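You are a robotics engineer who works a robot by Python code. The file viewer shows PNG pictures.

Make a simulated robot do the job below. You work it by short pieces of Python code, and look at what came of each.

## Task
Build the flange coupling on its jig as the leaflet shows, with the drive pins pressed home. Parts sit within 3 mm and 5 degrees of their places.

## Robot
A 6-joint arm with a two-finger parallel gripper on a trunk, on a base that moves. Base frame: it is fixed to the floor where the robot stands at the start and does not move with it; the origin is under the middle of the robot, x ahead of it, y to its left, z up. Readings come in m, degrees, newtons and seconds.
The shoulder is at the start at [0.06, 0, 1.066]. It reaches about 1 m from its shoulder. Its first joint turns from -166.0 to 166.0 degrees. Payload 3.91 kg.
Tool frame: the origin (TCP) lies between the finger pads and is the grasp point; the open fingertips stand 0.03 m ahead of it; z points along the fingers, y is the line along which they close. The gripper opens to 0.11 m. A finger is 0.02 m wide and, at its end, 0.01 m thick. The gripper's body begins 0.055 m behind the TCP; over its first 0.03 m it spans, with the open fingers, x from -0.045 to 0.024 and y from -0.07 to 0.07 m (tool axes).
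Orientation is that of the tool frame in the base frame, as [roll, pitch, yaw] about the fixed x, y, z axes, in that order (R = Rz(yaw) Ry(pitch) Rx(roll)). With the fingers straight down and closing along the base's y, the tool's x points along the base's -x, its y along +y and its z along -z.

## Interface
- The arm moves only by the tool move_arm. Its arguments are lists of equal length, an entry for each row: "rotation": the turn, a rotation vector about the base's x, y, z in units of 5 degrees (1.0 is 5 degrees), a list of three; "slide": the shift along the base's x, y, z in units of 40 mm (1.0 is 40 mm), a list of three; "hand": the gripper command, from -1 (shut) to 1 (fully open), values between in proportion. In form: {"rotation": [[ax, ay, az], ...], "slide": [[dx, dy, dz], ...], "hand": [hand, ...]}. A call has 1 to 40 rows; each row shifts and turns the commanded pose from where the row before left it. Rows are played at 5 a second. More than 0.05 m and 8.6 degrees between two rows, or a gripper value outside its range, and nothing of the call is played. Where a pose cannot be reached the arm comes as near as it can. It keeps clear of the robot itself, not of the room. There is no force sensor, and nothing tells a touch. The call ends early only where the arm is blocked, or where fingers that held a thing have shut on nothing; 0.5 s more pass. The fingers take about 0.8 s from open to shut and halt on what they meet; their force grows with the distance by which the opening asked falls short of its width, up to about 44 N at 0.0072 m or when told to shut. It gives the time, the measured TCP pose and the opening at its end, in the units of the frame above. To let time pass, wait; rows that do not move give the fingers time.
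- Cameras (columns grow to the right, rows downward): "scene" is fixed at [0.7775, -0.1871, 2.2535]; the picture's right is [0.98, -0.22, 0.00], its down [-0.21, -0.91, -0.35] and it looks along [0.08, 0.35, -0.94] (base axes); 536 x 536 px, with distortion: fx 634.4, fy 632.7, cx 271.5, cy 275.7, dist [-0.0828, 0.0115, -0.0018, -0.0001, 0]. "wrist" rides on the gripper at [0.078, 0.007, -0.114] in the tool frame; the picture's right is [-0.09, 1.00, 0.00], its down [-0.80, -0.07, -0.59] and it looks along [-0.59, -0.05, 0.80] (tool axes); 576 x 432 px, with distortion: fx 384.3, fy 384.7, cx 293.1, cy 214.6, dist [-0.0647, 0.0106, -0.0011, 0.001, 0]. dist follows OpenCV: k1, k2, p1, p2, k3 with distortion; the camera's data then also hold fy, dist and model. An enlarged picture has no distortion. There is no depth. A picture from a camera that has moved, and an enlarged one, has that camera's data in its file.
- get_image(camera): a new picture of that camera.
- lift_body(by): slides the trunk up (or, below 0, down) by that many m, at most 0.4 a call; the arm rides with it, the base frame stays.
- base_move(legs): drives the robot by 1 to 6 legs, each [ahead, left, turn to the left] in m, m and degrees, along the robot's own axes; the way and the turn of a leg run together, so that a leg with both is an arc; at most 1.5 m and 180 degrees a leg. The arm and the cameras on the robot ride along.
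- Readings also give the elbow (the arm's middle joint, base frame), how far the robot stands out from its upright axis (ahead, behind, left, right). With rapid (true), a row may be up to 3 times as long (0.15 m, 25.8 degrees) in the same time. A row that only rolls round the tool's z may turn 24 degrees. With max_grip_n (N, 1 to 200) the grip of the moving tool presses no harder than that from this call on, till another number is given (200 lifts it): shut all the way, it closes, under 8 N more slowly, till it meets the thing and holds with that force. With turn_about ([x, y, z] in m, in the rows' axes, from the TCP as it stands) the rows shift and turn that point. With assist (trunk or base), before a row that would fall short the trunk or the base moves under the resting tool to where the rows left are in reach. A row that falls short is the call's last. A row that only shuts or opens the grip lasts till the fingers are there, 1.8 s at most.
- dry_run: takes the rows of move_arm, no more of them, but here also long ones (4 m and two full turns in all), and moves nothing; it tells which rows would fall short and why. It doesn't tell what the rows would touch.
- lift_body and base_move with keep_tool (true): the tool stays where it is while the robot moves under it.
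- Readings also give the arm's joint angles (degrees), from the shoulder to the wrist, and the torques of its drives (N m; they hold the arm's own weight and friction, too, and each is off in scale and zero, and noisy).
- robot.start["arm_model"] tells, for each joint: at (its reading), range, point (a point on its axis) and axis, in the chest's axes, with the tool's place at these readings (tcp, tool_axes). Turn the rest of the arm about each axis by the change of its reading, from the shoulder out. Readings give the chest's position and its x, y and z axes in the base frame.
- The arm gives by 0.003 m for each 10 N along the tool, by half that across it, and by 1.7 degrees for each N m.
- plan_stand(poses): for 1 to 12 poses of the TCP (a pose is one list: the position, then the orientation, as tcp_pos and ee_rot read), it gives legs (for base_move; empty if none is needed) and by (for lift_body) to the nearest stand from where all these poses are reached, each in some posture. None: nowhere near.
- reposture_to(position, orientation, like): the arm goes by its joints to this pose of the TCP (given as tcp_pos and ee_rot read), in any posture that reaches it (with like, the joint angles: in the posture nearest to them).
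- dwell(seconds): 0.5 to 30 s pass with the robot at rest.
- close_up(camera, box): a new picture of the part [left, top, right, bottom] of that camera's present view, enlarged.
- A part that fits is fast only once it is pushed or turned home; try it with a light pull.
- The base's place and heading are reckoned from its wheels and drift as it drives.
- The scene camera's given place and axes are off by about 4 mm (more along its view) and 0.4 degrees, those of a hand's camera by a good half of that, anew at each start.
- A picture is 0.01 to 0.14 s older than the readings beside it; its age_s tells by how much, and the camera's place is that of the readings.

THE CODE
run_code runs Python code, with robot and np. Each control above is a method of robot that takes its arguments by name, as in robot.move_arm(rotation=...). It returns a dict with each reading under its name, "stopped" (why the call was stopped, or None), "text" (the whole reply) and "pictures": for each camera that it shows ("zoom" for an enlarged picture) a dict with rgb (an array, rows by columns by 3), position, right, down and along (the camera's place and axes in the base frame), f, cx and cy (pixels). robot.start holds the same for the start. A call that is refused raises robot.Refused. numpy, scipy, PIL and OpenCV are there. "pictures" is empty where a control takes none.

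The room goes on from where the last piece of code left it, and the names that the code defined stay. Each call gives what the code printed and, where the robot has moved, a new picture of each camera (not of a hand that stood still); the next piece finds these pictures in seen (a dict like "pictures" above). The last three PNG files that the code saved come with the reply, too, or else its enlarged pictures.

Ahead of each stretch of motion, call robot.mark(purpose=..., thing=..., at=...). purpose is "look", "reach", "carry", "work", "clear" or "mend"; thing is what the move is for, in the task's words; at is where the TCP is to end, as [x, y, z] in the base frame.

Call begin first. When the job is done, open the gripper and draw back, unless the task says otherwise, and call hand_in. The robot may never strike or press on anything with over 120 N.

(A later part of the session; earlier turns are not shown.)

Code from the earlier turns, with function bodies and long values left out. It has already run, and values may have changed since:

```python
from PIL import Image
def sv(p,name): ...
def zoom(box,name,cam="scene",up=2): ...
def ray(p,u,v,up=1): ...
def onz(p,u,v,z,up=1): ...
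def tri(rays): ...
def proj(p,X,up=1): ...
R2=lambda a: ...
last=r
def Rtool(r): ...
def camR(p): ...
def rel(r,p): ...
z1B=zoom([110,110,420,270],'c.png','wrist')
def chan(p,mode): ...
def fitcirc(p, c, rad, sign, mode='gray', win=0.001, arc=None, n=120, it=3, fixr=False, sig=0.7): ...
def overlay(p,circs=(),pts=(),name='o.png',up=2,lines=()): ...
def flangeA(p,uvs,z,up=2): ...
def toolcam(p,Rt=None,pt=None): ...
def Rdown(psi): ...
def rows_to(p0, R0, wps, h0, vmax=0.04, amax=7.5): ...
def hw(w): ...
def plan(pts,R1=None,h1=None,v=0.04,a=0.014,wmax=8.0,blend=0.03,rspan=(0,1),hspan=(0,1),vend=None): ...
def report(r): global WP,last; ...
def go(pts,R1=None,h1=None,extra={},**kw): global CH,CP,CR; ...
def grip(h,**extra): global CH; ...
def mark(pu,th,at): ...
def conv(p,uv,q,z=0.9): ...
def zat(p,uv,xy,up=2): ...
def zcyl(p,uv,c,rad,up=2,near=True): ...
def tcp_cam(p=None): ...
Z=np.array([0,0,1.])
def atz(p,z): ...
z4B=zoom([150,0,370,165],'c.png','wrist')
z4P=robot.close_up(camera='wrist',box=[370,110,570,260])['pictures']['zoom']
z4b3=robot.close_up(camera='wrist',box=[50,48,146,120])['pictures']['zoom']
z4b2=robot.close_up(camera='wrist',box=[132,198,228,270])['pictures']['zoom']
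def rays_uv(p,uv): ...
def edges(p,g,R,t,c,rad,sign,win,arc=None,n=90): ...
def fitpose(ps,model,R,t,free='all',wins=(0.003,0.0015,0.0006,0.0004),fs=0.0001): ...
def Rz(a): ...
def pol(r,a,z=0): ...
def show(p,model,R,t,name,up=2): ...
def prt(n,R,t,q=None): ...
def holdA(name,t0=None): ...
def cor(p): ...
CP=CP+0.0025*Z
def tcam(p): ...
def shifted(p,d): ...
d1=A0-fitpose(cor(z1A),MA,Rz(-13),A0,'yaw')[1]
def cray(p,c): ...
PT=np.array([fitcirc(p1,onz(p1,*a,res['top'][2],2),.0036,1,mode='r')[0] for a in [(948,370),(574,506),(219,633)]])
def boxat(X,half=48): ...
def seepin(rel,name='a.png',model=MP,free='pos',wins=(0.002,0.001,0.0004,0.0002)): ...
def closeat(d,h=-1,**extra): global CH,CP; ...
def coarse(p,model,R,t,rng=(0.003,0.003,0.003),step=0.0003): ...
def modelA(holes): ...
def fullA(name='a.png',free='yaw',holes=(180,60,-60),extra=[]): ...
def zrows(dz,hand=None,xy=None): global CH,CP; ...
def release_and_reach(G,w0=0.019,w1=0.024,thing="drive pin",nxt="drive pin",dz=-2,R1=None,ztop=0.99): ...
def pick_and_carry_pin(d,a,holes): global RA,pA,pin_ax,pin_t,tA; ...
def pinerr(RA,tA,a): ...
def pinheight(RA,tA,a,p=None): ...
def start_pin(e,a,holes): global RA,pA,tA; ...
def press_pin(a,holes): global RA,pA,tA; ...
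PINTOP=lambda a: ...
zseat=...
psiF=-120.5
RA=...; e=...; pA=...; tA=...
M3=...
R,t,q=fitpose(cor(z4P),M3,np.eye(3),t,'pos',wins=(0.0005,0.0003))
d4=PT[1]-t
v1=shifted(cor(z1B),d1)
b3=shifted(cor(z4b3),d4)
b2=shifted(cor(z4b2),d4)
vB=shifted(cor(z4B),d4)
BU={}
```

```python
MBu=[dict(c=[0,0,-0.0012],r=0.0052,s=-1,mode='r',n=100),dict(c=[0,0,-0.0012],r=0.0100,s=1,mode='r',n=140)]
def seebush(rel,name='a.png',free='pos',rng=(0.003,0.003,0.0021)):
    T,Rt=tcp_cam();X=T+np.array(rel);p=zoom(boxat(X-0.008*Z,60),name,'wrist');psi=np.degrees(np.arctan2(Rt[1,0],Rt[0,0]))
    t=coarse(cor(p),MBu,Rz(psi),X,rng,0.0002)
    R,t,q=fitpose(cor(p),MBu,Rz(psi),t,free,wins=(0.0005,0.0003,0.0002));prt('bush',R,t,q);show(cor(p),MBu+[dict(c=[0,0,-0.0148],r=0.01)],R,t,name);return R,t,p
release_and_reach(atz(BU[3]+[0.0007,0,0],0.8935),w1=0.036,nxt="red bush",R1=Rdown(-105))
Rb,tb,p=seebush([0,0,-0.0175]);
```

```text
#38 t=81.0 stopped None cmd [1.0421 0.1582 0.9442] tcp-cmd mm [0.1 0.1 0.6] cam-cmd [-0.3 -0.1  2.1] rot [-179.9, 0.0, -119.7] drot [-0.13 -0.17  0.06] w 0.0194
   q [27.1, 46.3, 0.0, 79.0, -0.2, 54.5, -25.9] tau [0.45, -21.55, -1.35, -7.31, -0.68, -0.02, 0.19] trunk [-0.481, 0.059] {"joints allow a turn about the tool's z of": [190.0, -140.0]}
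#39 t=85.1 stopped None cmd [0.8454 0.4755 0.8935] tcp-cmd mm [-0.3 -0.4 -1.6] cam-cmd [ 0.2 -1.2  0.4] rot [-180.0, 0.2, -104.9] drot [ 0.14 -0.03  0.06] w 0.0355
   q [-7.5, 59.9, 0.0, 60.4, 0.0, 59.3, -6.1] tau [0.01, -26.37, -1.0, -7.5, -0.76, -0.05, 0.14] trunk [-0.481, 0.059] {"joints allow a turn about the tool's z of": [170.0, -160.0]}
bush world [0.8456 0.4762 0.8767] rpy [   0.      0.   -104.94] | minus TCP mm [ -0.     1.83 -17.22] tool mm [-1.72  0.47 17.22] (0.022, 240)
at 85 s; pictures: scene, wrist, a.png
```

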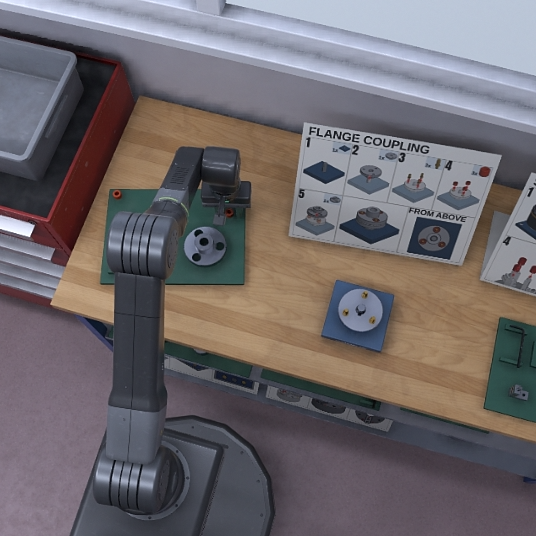

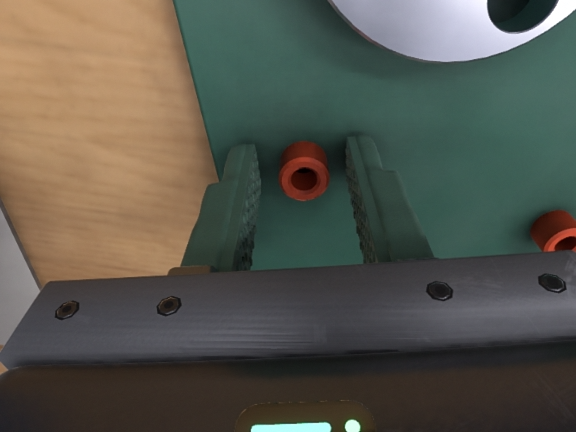

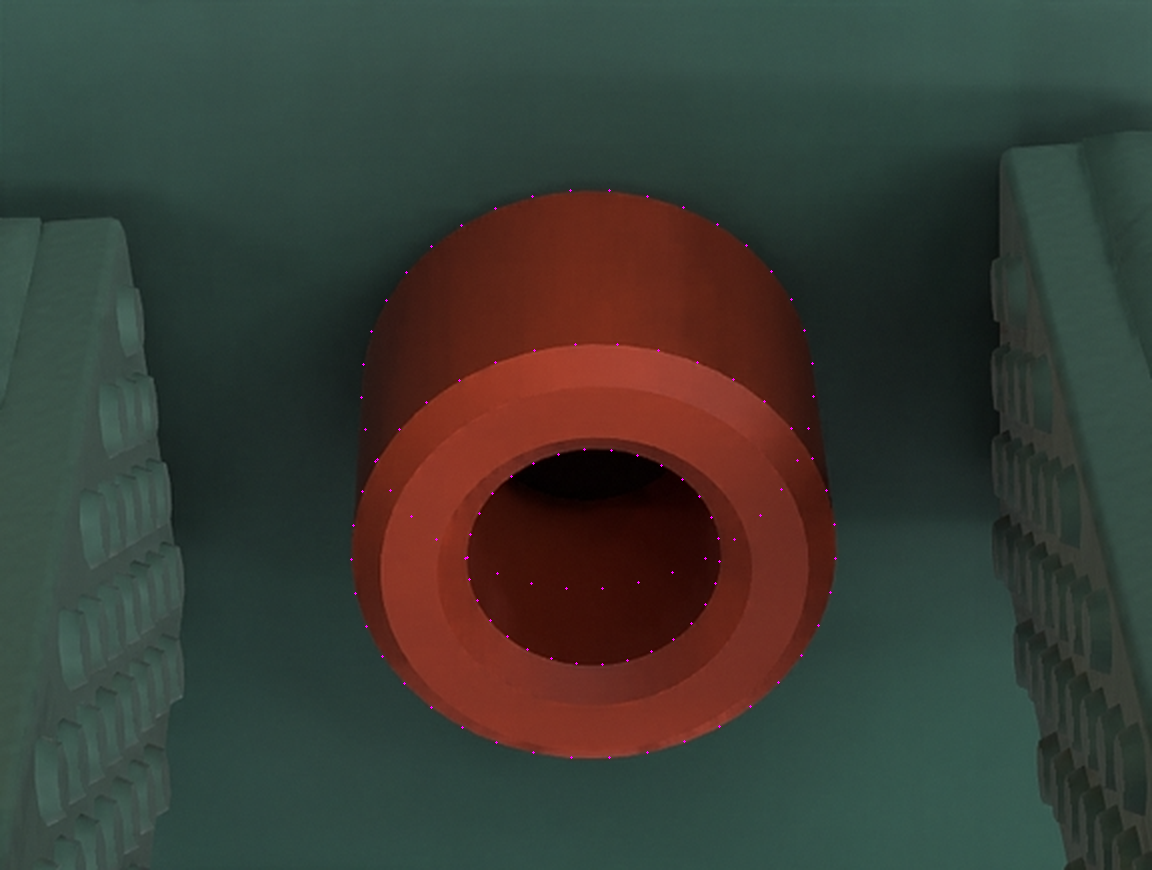

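```python
COL=lambda a:dict(c=pol(0.035,a,0.0032),r=0.00704,s=0,mode='rb',n=40,arc=(-80,80))
def busherr(RA,tA,a):
    T,Rt=tcp_cam();top=tA+RA@pol(0.035,a,0.0232);bot=T+Rt@(bush_t+0.016*bush_ax);e=top-bot
    print('pin top - bush bottom mm',np.round(e*1e3,2),' gap to collar mm',round((0.020-e[2])*1e3,2));return e
def pick_and_carry_bush(d,a,extra,psi):
    global bush_t,bush_ax,RA,tA,pA
    closeat(d)
    assert 0.017<last['grip_width']<0.021
    Rb,tb,p=seebush([0,0,-0.0163],'c.png');T,Rt=tcp_cam();bush_t=Rt.T@(tb-T);bush_ax=Rt.T@(-Z)
    h=np.array([1.0777,0.1573,0.91])+pol(0.035,psiF+a)-Rdown(psi)@np.r_[bush_t[:2],0]
    mark("carry","red bush",atz(h,0.945))
    go([atz(CP,0.985),atz(h,0.99),atz(h,0.972)],Rdown(psi),blend=0.035,a=0.007,v=0.035)
    assert last['stopped'] is None
    RA,tA,pA=fullA('a.png','yaw',(),extra);T,Rt=tcp_cam();seebush(Rt@bush_t,'b.png',rng=(.001,.001,.001));return busherr(RA,tA,a)
psiF=-120.8
EX=[PINTOP(-60),COL(-60),COL(60)]
e=pick_and_carry_bush([0,0.0015,-0.001],60,EX,-105)
```

```text
#40 t=86.0 stopped None cmd [0.8454 0.477  0.8925] tcp-cmd mm [-0.7  0.1 -0.4] cam-cmd [-0.9 -1.2  0.6] rot [-180.0, 0.1, -104.9] drot [-0.02 -0.02 -0.03] w 0.0183
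   q [-7.5, 60.1, 0.0, 60.2, 0.0, 59.5, -6.1] tau [0.12, -26.68, -0.97, -7.97, -0.78, -0.09, 0.22] trunk [-0.481, 0.059] {"joints allow a turn about the tool's z of": [170.0, -160.0]}
bush world [0.8447 0.4765 0.877 ] rpy [   0.      0.   -105.03] | minus TCP mm [  0.17   0.59 -16.11] tool mm [-0.62 -0.   16.11] (0.027, 223)
#41 t=91.1 stopped None cmd [1.0946 0.1262 0.972 ] tcp-cmd mm [ 0.2  0.8 -1.7] cam-cmd [ 0.5  1.1 -0.2] rot [179.9, 0.1, -104.9] drot [ 0.12 -0.05 -0.03] w 0.0183
   q [32.6, 47.6, 0.0, 70.8, 0.1, 61.4, -46.4] tau [0.51, -23.39, -1.16, -8.26, -0.72, 0.0, 0.16] trunk [-0.481, 0.059] {"joints allow a turn about the tool's z of": [210.0, -120.0]}
A world [1.0785 0.1567 0.9101] rpy [   0.      0.   -120.69] | minus TCP mm [-16.6   29.48 -61.63] tool mm [-24.02  23.7   61.67] (0.043, 315)
   shaft top - flange mm [ 0.04  1.98 11.49] (0.029, 14)
bush world [1.0952 0.1275 0.9565] rpy [   0.      0.   -105.03] | minus TCP mm [  0.05   0.23 -15.24] tool mm [-0.2   0.02 15.24] (0.043, 220)
pin top - bush bottom mm [ 0.35 -1.71 -6.32]  gap to collar mm 26.32
at 91 s; pictures: scene, wrist, c.png, a.png, b.png
```

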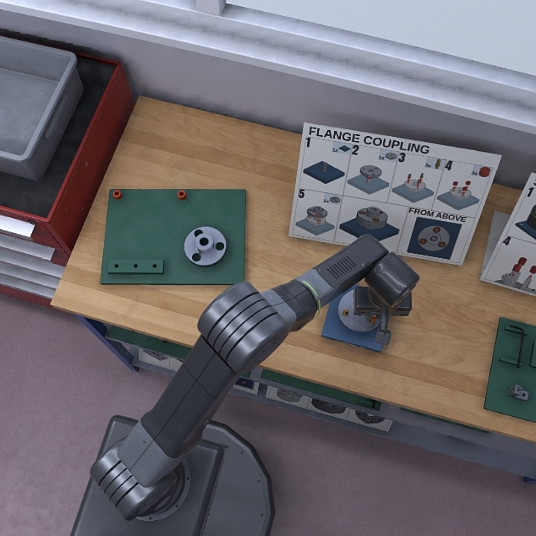

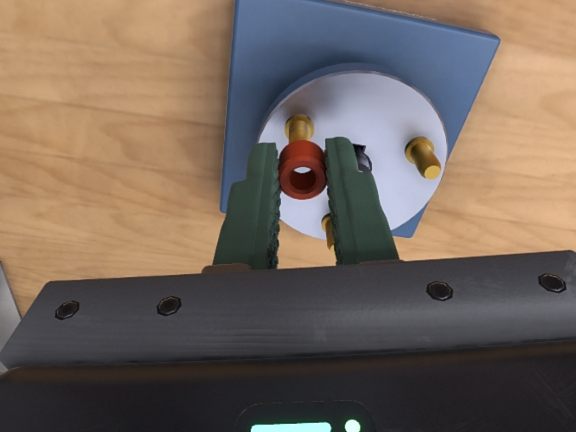

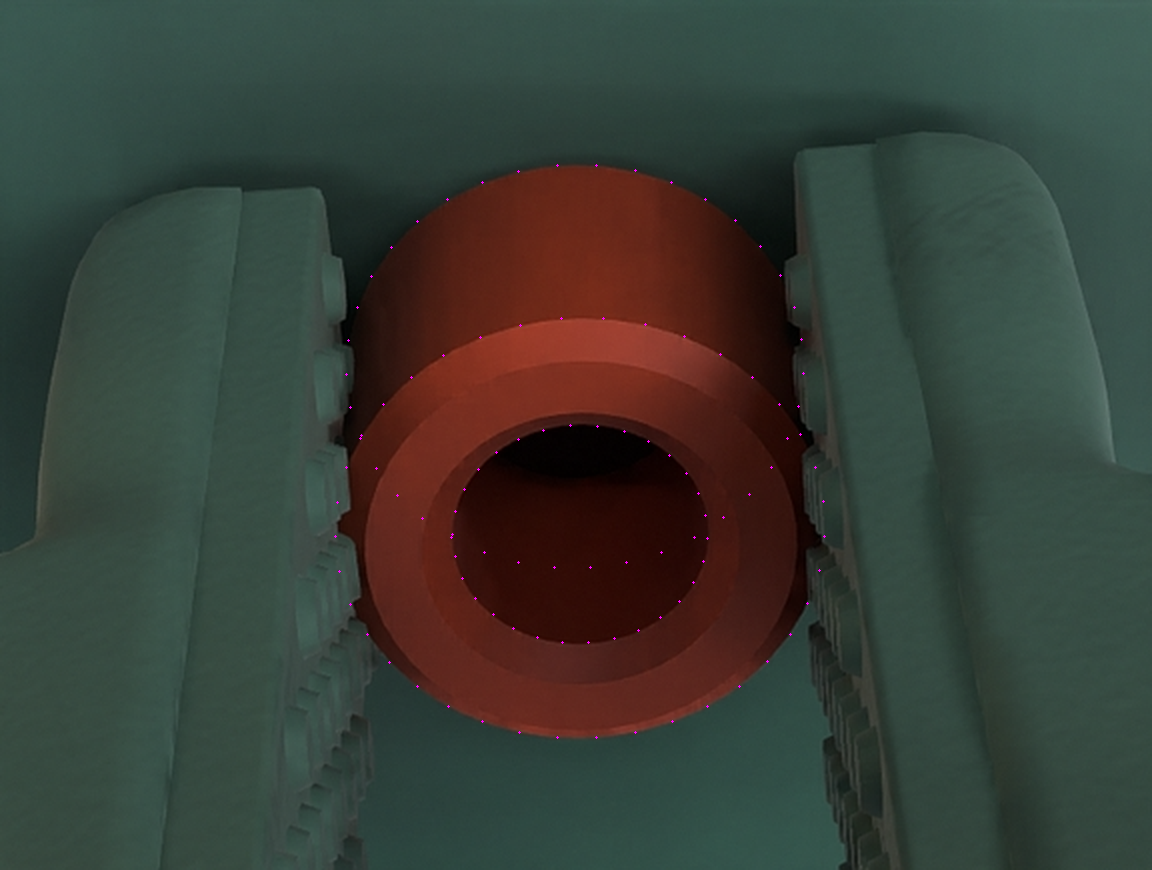

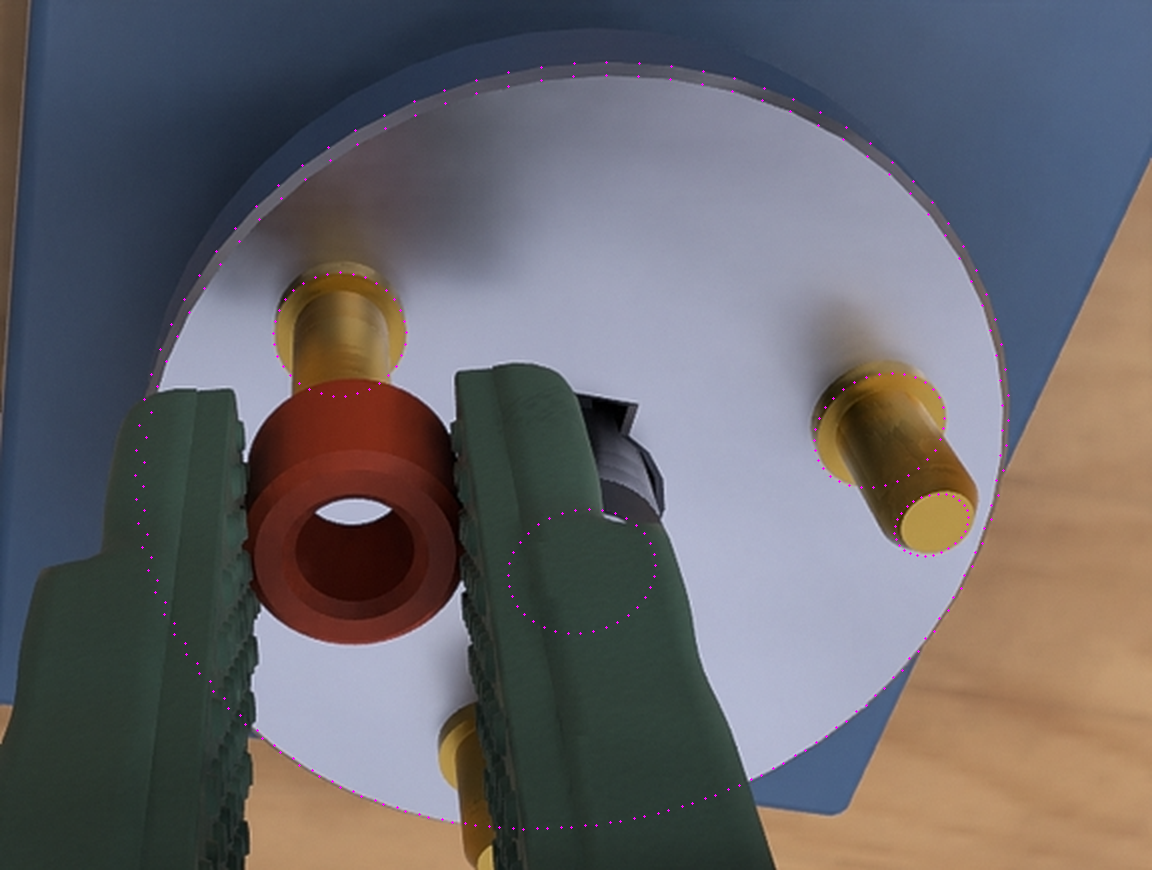

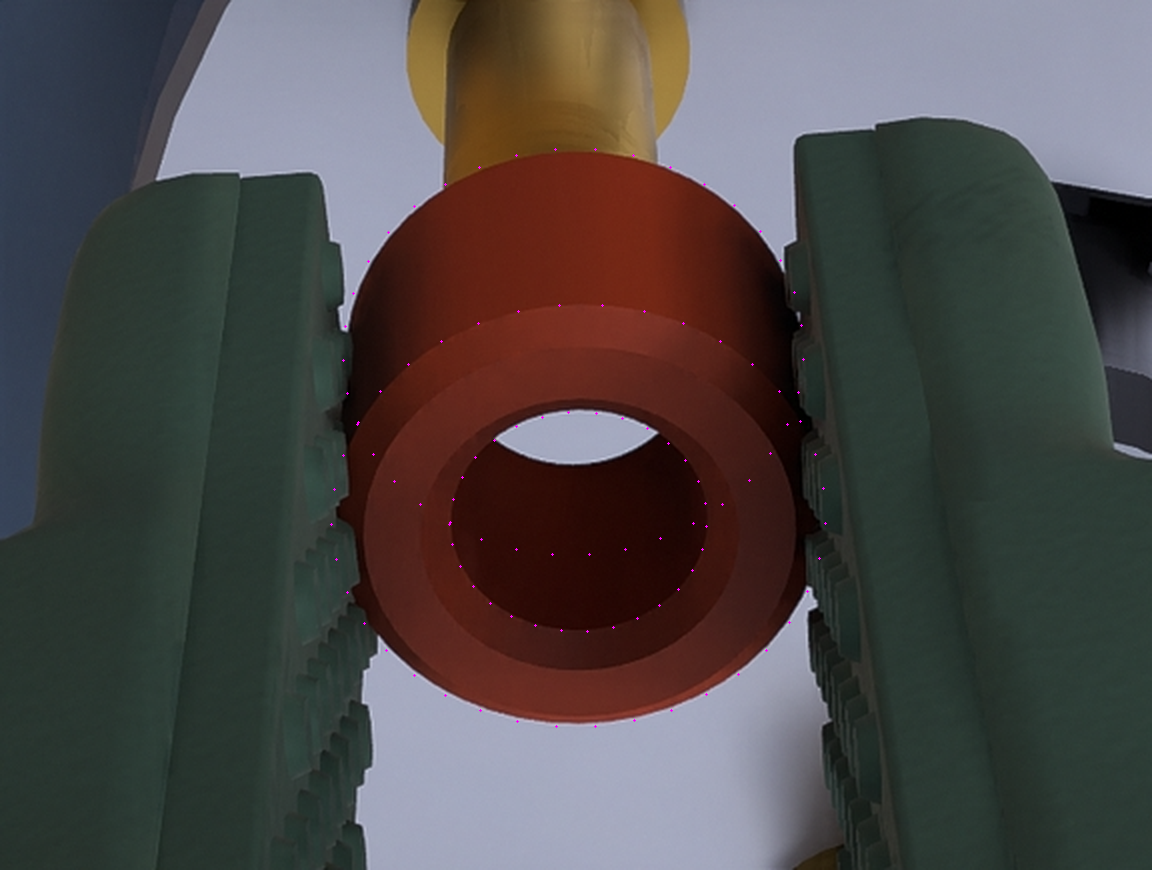

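```python
def seat_bush(e,a,extra):
    global RA,tA,pA,zseat
    zseat=CP[2]+e[2]-0.020;print('zseat',zseat)
    go([CP+[e[0],e[1],-0.003],CP+[e[0],e[1],e[2]-0.009]],blend=0.002,a=0.003,v=0.004)
    T,Rt=tcp_cam();lag=(T[2]+last['tcp_pos'][2])/2-CP[2]
    if lag<0.0025 and not last['stopped']:
        go([atz(CP,zseat-0.0012)],a=0.004,v=0.005)
    RA,tA,pA=fullA('a.png','all',(),extra);T,Rt=tcp_cam();seebush(Rt@bush_t,'b.png',rng=(.001,.001,.001));return busherr(RA,tA,a)
e=seat_bush(e,60,[PINTOP(-60),COL(-60)])
```

```text
zseat 0.9456775483305454
#42 t=92.4 stopped None cmd [1.095  0.1244 0.9567] tcp-cmd mm [ 0.5  1.7 -0.6] cam-cmd [0.1 0.9 0.1] rot [179.9, 0.1, -104.9] drot [ 0.14 -0.02 -0.06] w 0.0183
   q [32.9, 48.7, 0.0, 71.5, 0.1, 59.6, -46.6] tau [-0.03, -23.36, -1.71, -7.2, -0.87, -0.14, 0.22] trunk [-0.481, 0.059] {"joints allow a turn about the tool's z of": [220.0, -120.0]}
#43 t=93.4 stopped None cmd [1.095  0.1244 0.9445] tcp-cmd mm [-0.8  0.8  1.2] cam-cmd [-1.4  0.5  0.6] rot [179.9, 0.1, -105.0] drot [ 0.12  0.1  -0.02] w 0.0183
   q [32.9, 49.7, 0.0, 71.9, 0.1, 58.3, -46.6] tau [-0.56, -21.56, -1.46, -7.02, -0.63, -0.42, 0.23] trunk [-0.481, 0.059] {"joints allow a turn about the tool's z of": [220.0, -120.0]}
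A world [1.077  0.1569 0.9091] rpy [  -0.03    0.05 -120.84] | minus TCP mm [-16.61  31.97 -35.99] tool mm [-26.51  24.25  36.08] (0.054, 251)
   shaft top - flange mm [-0.38 -0.99 14.56] (0.07, 8)
bush world [1.0936 0.1251 0.93  ] rpy [   0.      0.   -105.02] | minus TCP mm [ -0.01   0.16 -15.08] tool mm [-0.13  0.02 15.08] (0.021, 137)
pin top - bush bottom mm [ 0.34  0.71 19.29]  gap to collar mm 0.71
at 93 s; pictures: scene, wrist, a.png, b.png
```

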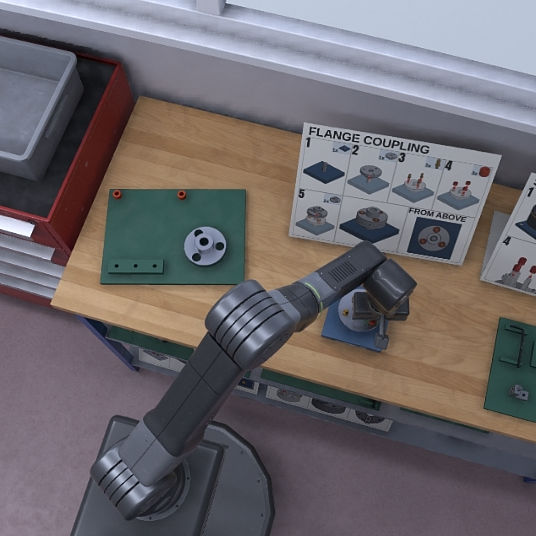

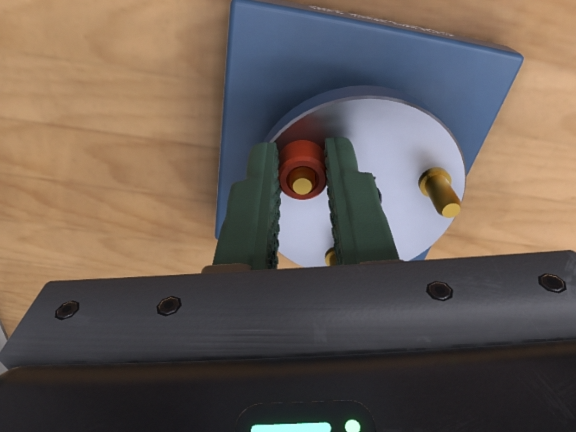

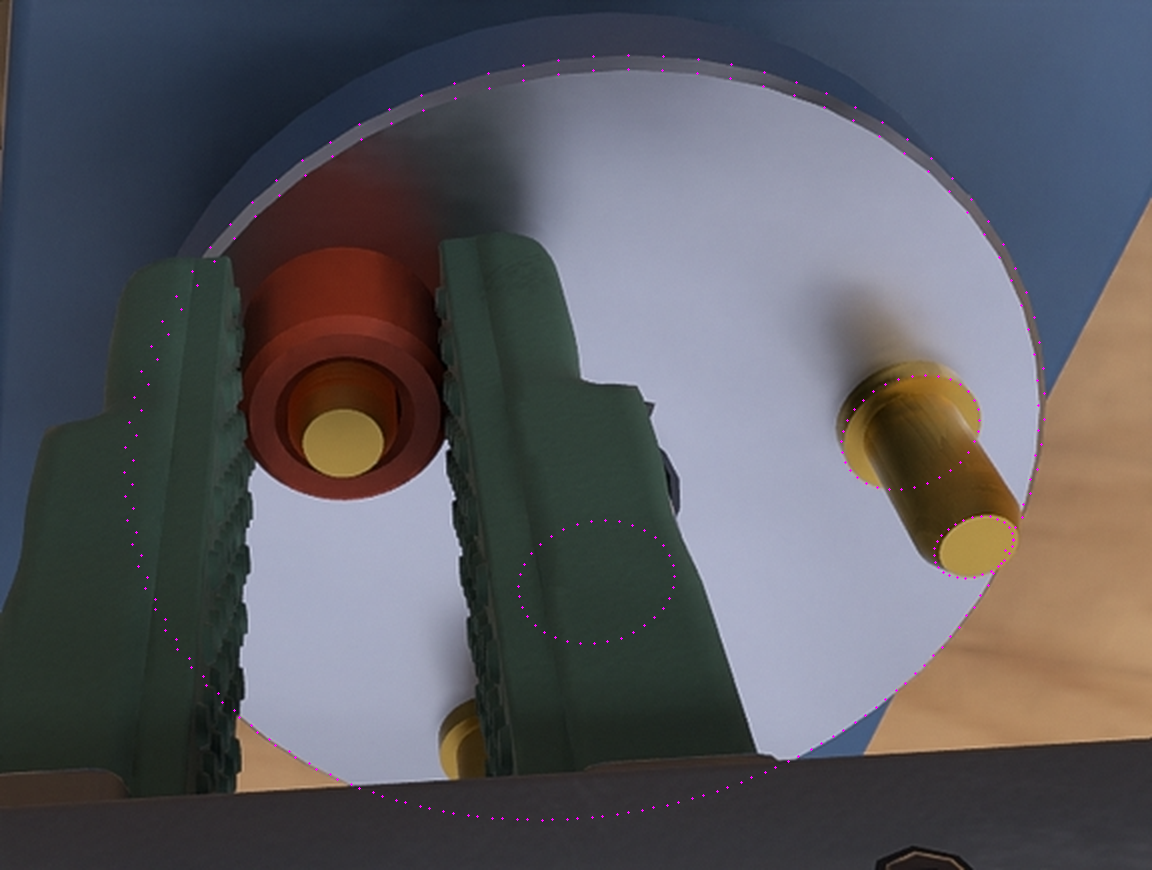

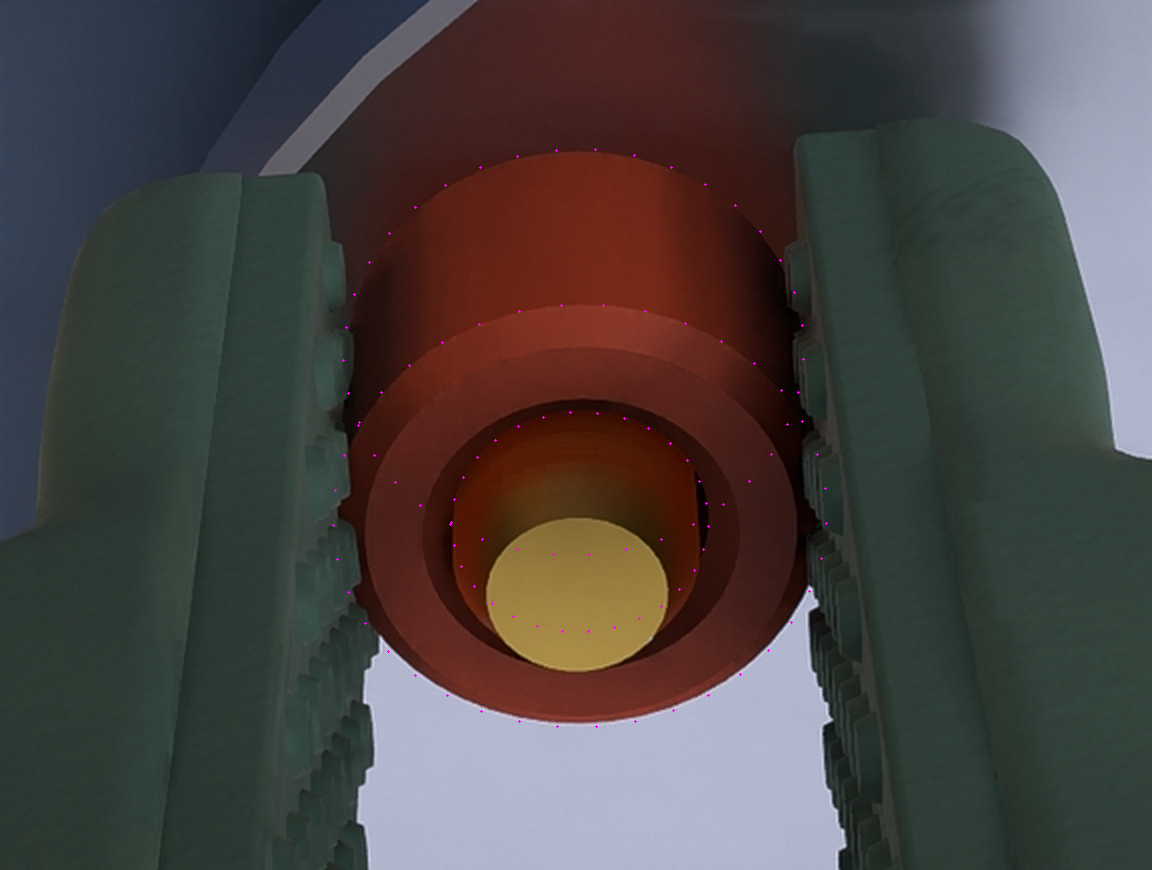

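```python
def protr():
    T,Rt=tcp_cam();p=cor(robot.close_up(camera='wrist',box=[254,140,350,212])['pictures']['zoom']);b=T+Rt@bush_t
    c=fitcirc(p,b+0.004*Z,0.00363,1,mode='gray',win=0.001);print('pin over bush mm',(zat(p,proj(p,c[0],2)[0],b)-b)*1e3,c[1])
protr()
release_and_reach(atz(BU[2]+[0.0007,0.001,0],0.8928),w0=0.027,w1=0.036,thing="red bush",nxt="red bush",R1=Rdown(-120),dz=0.3)
Rb,tb,p=seebush([0,0,-0.0165]);zoom([330,280,390,340],'b.png');
```

```text
pin over bush mm [ 0.2126 -0.067   4.3523] 0.0036107014941513045
#44 t=94.3 stopped None cmd [1.095  0.1244 0.9448] tcp-cmd mm [ 0.8 -0.4 -1.3] cam-cmd [0.8 0.9 0.9] rot [179.8, 0.1, -104.9] drot [0.11 0.21 0.  ] w 0.0272
   q [32.9, 49.8, 0.0, 71.8, 0.2, 58.4, -46.7] tau [-0.08, -23.67, -1.41, -7.02, -0.94, -0.13, 0.24] trunk [-0.481, 0.059] {"joints allow a turn about the tool's z of": [220.0, -120.0]}
#45 t=99.3 stopped None cmd [0.7428 0.5512 0.8928] tcp-cmd mm [1.8 1.6 0.6] cam-cmd [2.5 1.4 1.2] rot [179.9, -0.1, -119.9] drot [-0.12  0.1   0.1 ] w 0.0362
   q [-17.8, 64.0, 0.0, 51.5, 0.0, 64.5, 19.1] tau [0.0, -27.41, -1.25, -8.49, -0.82, -0.05, 0.13] trunk [-0.481, 0.059] {"joints allow a turn about the tool's z of": [150.0, -190.0]}
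bush world [0.7427 0.5517 0.8768] rpy [   0.     0.  -119.9] | minus TCP mm [ -2.64  -0.92 -17.19] tool mm [ 2.07  1.82 17.2 ] (0.022, 240)
at 99 s; pictures: scene, wrist, a.png, b.png
```

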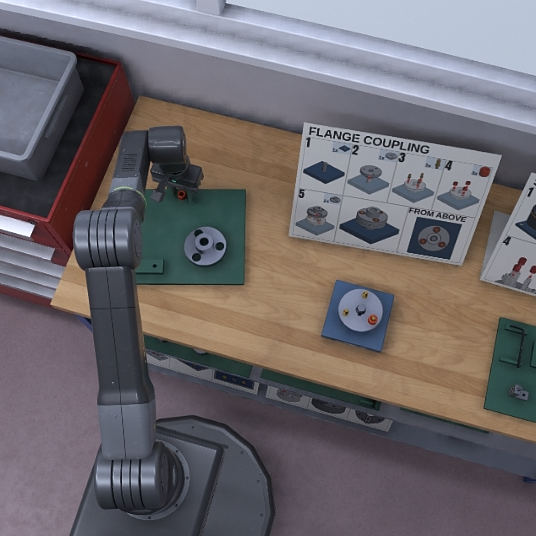

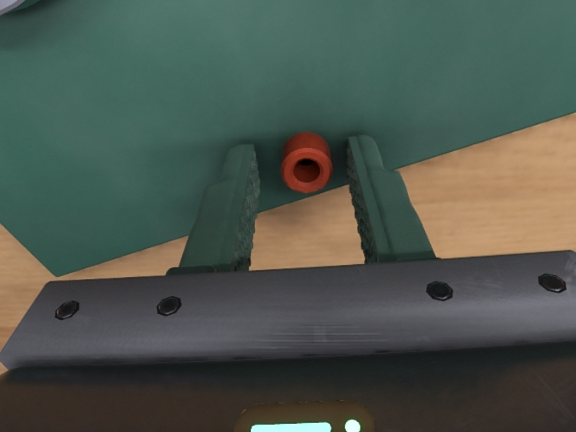

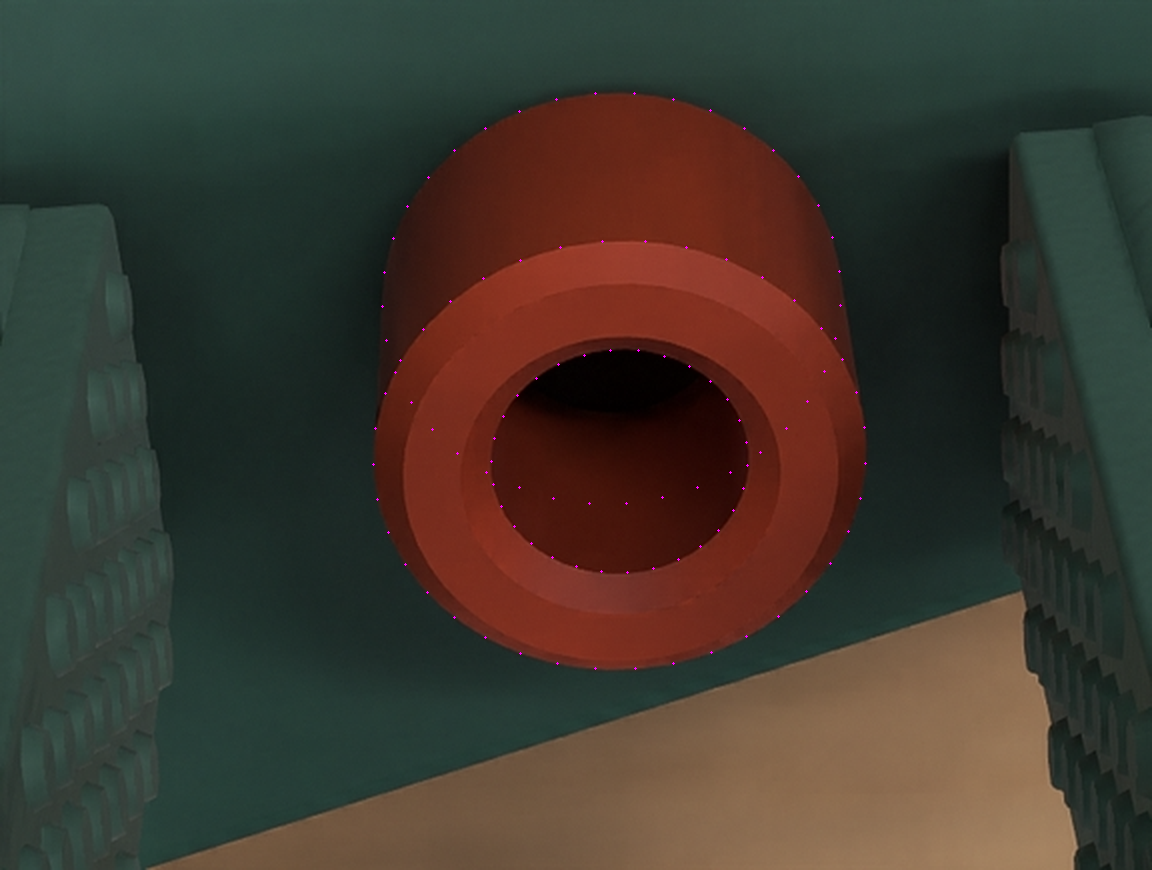

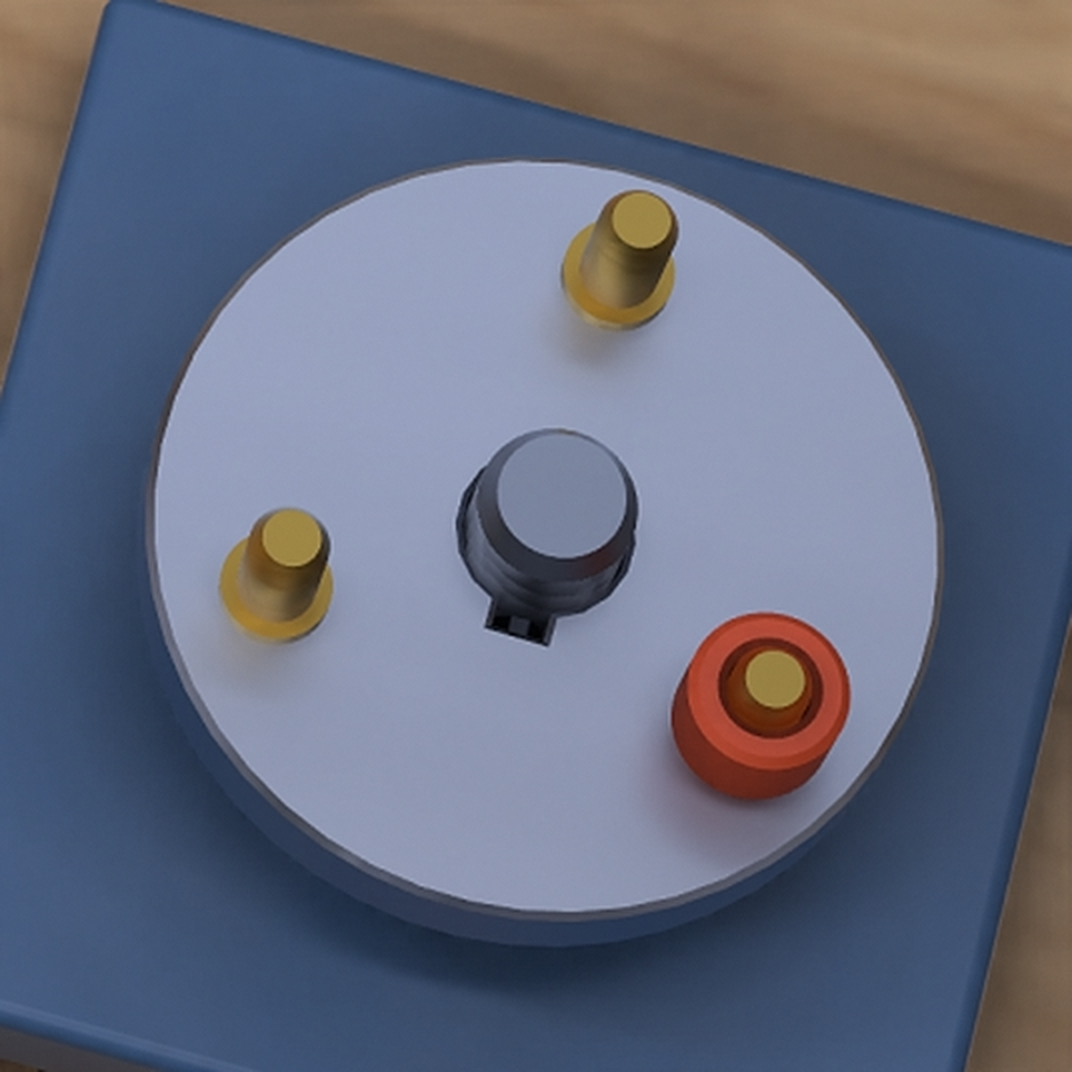

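```python
e=pick_and_carry_bush([-0.0022,-0.0008,-0.0009],180,[PINTOP(-60),PINTOP(60),COL(180)],-120)
```

```text
#46 t=100.2 stopped None cmd [0.7406 0.5504 0.8919] tcp-cmd mm [ 2.2 -0.5 -2.7] cam-cmd [ 2.1  0.9 -1.2] rot [-180.0, -0.2, -119.9] drot [-0.1   0.05  0.05] w 0.0186
   q [-18.1, 63.9, 0.0, 52.0, 0.0, 64.2, 19.3] tau [0.13, -27.6, -0.85, -7.92, -0.88, -0.1, 0.15] trunk [-0.481, 0.059] {"joints allow a turn about the tool's z of": [150.0, -190.0]}
bush world [0.7429 0.5517 0.8758] rpy [   0.      0.   -119.95] | minus TCP mm [  0.19   0.32 -14.95] tool mm [-0.4   0.   14.95] (0.027, 223)
#47 t=105.5 stopped None cmd [1.0954 0.187  0.972 ] tcp-cmd mm [ 0.6  0.9 -1.8] cam-cmd [ 1.   0.2 -0.9] rot [179.9, -0.2, -119.9] drot [-0.12  0.17 -0.04] w 0.0186
   q [27.7, 50.6, 0.0, 65.0, -0.1, 64.4, -26.4] tau [0.26, -24.65, -0.84, -7.77, -0.86, -0.13, 0.23] trunk [-0.481, 0.059] {"joints allow a turn about the tool's z of": [190.0, -140.0]}
A world [1.0785 0.1567 0.9102] rpy [   0.      0.   -121.02] | minus TCP mm [-17.85 -30.59 -60.9 ] tool mm [35.21  0.05 61.02] (0.038, 202)
   shaft top - flange mm [ 0.21  0.32 14.22] (0.011, 98)
bush world [1.0965 0.1875 0.9564] rpy [   0.      0.   -120.04] | minus TCP mm [  0.11   0.26 -14.74] tool mm [-0.33  0.01 14.74] (0.02, 161)
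pin top - bush bottom mm [ 0.07 -0.9  -6.75]  gap to collar mm 26.75
at 106 s; pictures: scene, wrist, c.png, a.png, b.png
```

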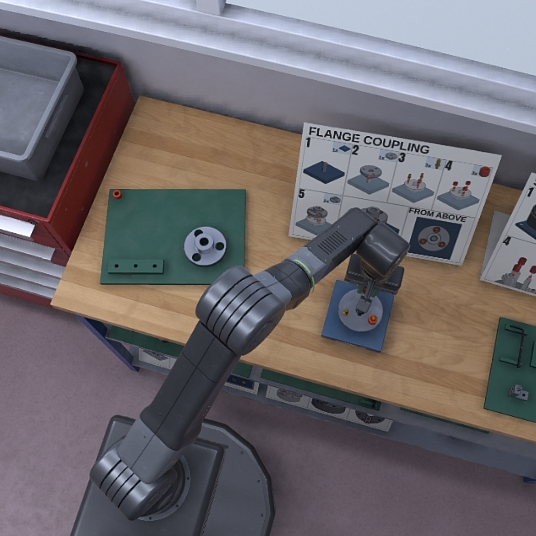

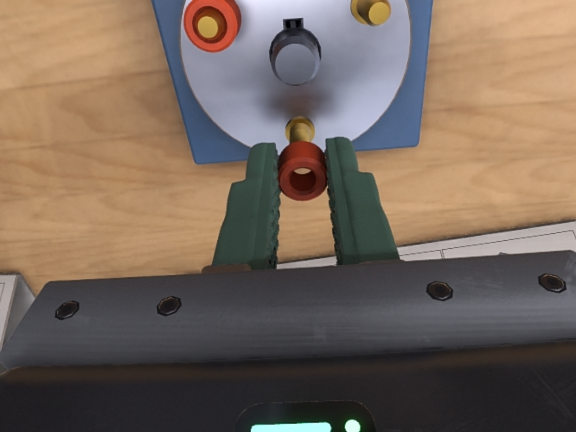

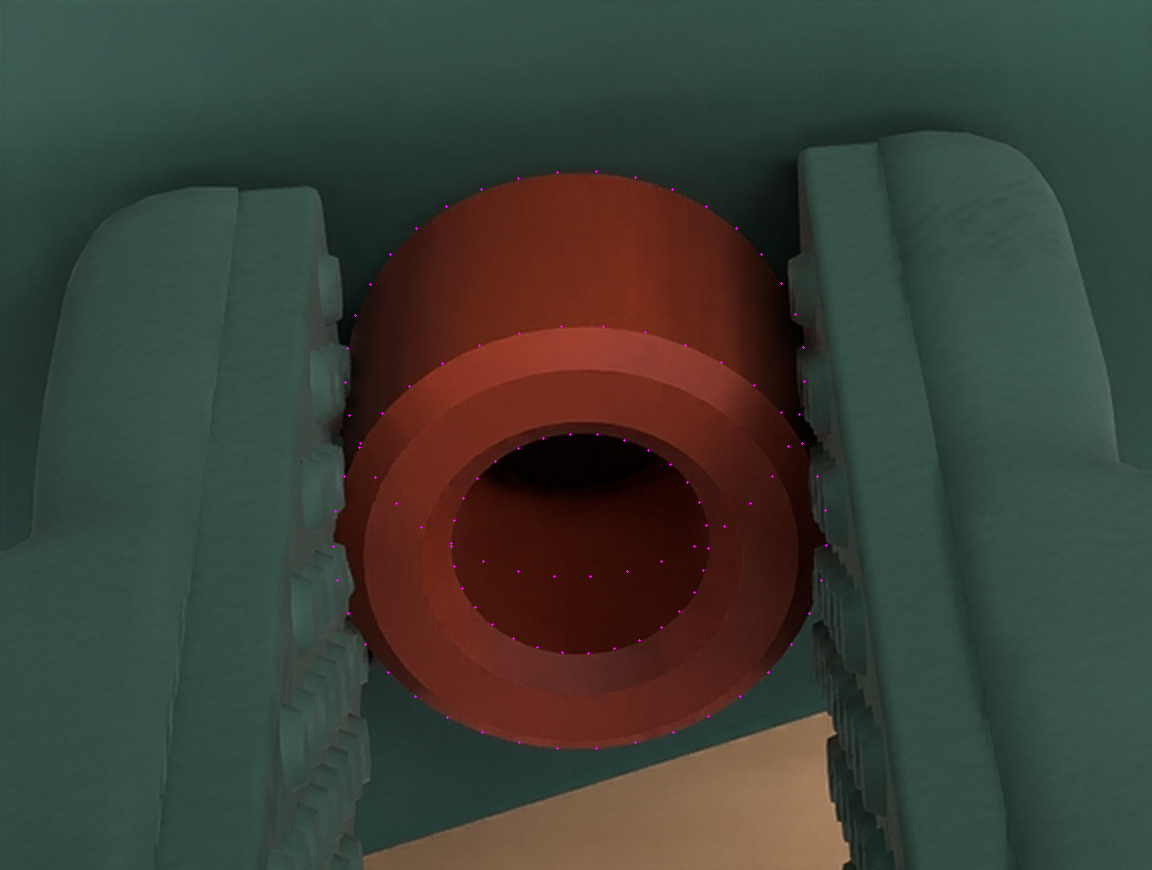

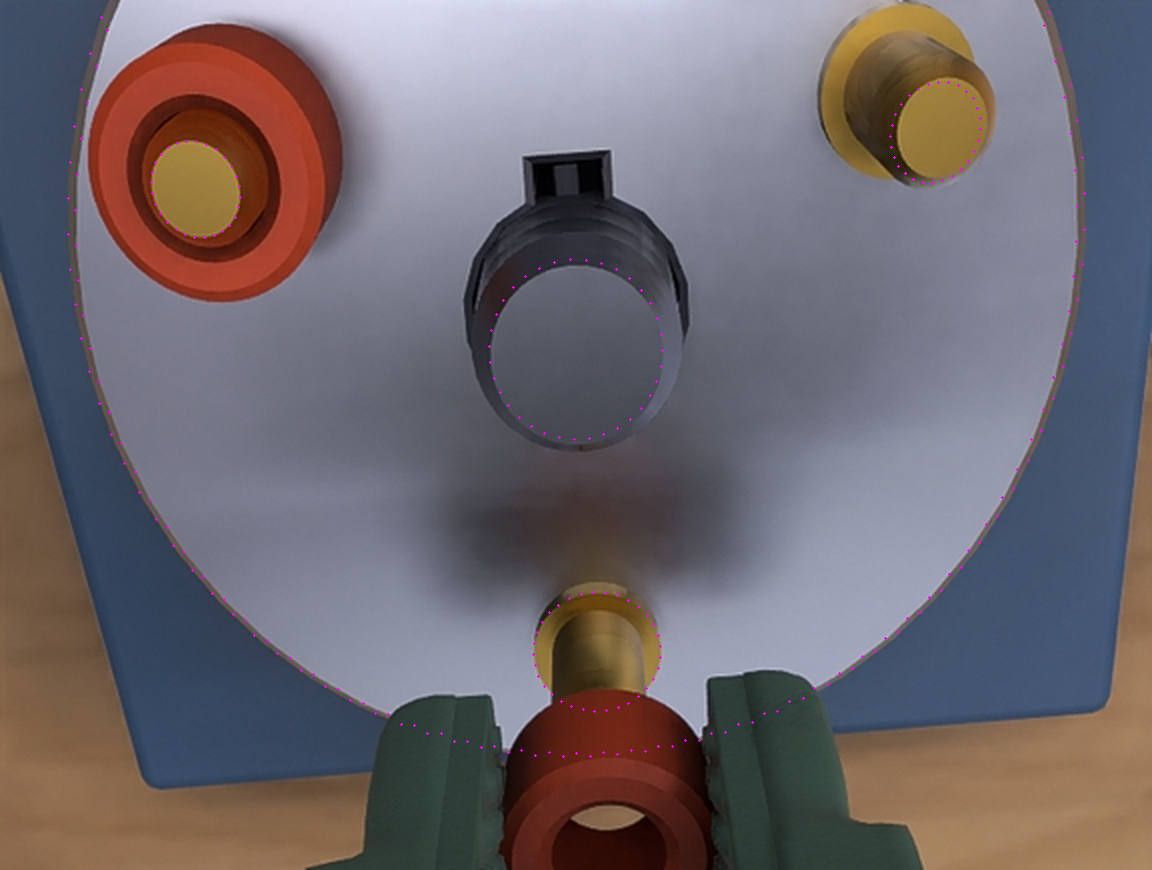

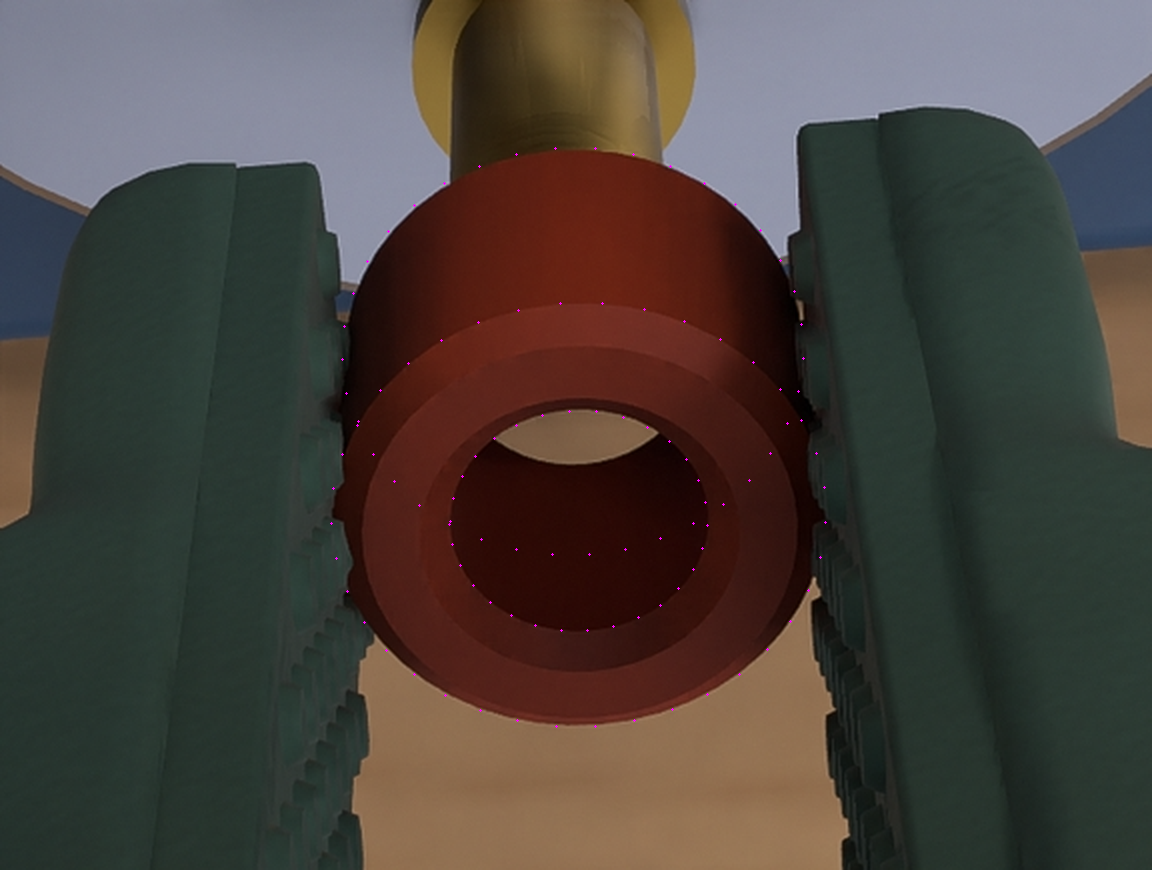

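```python
def seat_bush(e,a,extra):
    global RA,tA,pA,zseat
    zseat=CP[2]+e[2]-0.020;print('zseat',zseat)
    q=CP+[0.8*e[0],0.8*e[1],-0.003]
    go([q,atz(q,zseat-0.0014)],blend=0.002,a=0.003,v=0.0045)
    RA,tA,pA=fullA('a.png','all',(),extra);zoom([242,125,362,215],'b.png','wrist');protr();return busherr(RA,tA,a)
e=seat_bush(e,180,[PINTOP(-60),PINTOP(60)])
pinheight(RA,tA,-60)
```

```text
zseat 0.9452529906274874
#48 t=107.3 stopped None cmd [1.0955 0.1863 0.9439] tcp-cmd mm [1.4 1.2 0.3] cam-cmd [1.  0.4 1.1] rot [179.9, -0.1, -119.9] drot [-0.1   0.13  0.13] w 0.0186
   q [27.8, 52.7, 0.0, 65.9, 0.0, 61.4, -26.5] tau [0.17, -21.49, -1.1, -6.45, -0.74, -0.28, 0.2] trunk [-0.481, 0.059] {"joints allow a turn about the tool's z of": [200.0, -140.0]}
A world [1.0781 0.1575 0.9103] rpy [   0.98   -0.19 -120.81] | minus TCP mm [-18.35 -29.17 -34.65] tool mm [34.34  1.35 34.74] (0.065, 191)
   shaft top - flange mm [ 0.15 -0.34 14.06] (0.009, 99)
pin over bush mm [-0.1032  0.0651  3.7563] 0.003607013336969848
pin top - bush bottom mm [-0.87  0.83 19.39]  gap to collar mm 0.61
pin at -60 top above flange mm [-0.23 -0.07 24.65] r 3.626
at 107 s; pictures: scene, wrist, a.png, b.png
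```

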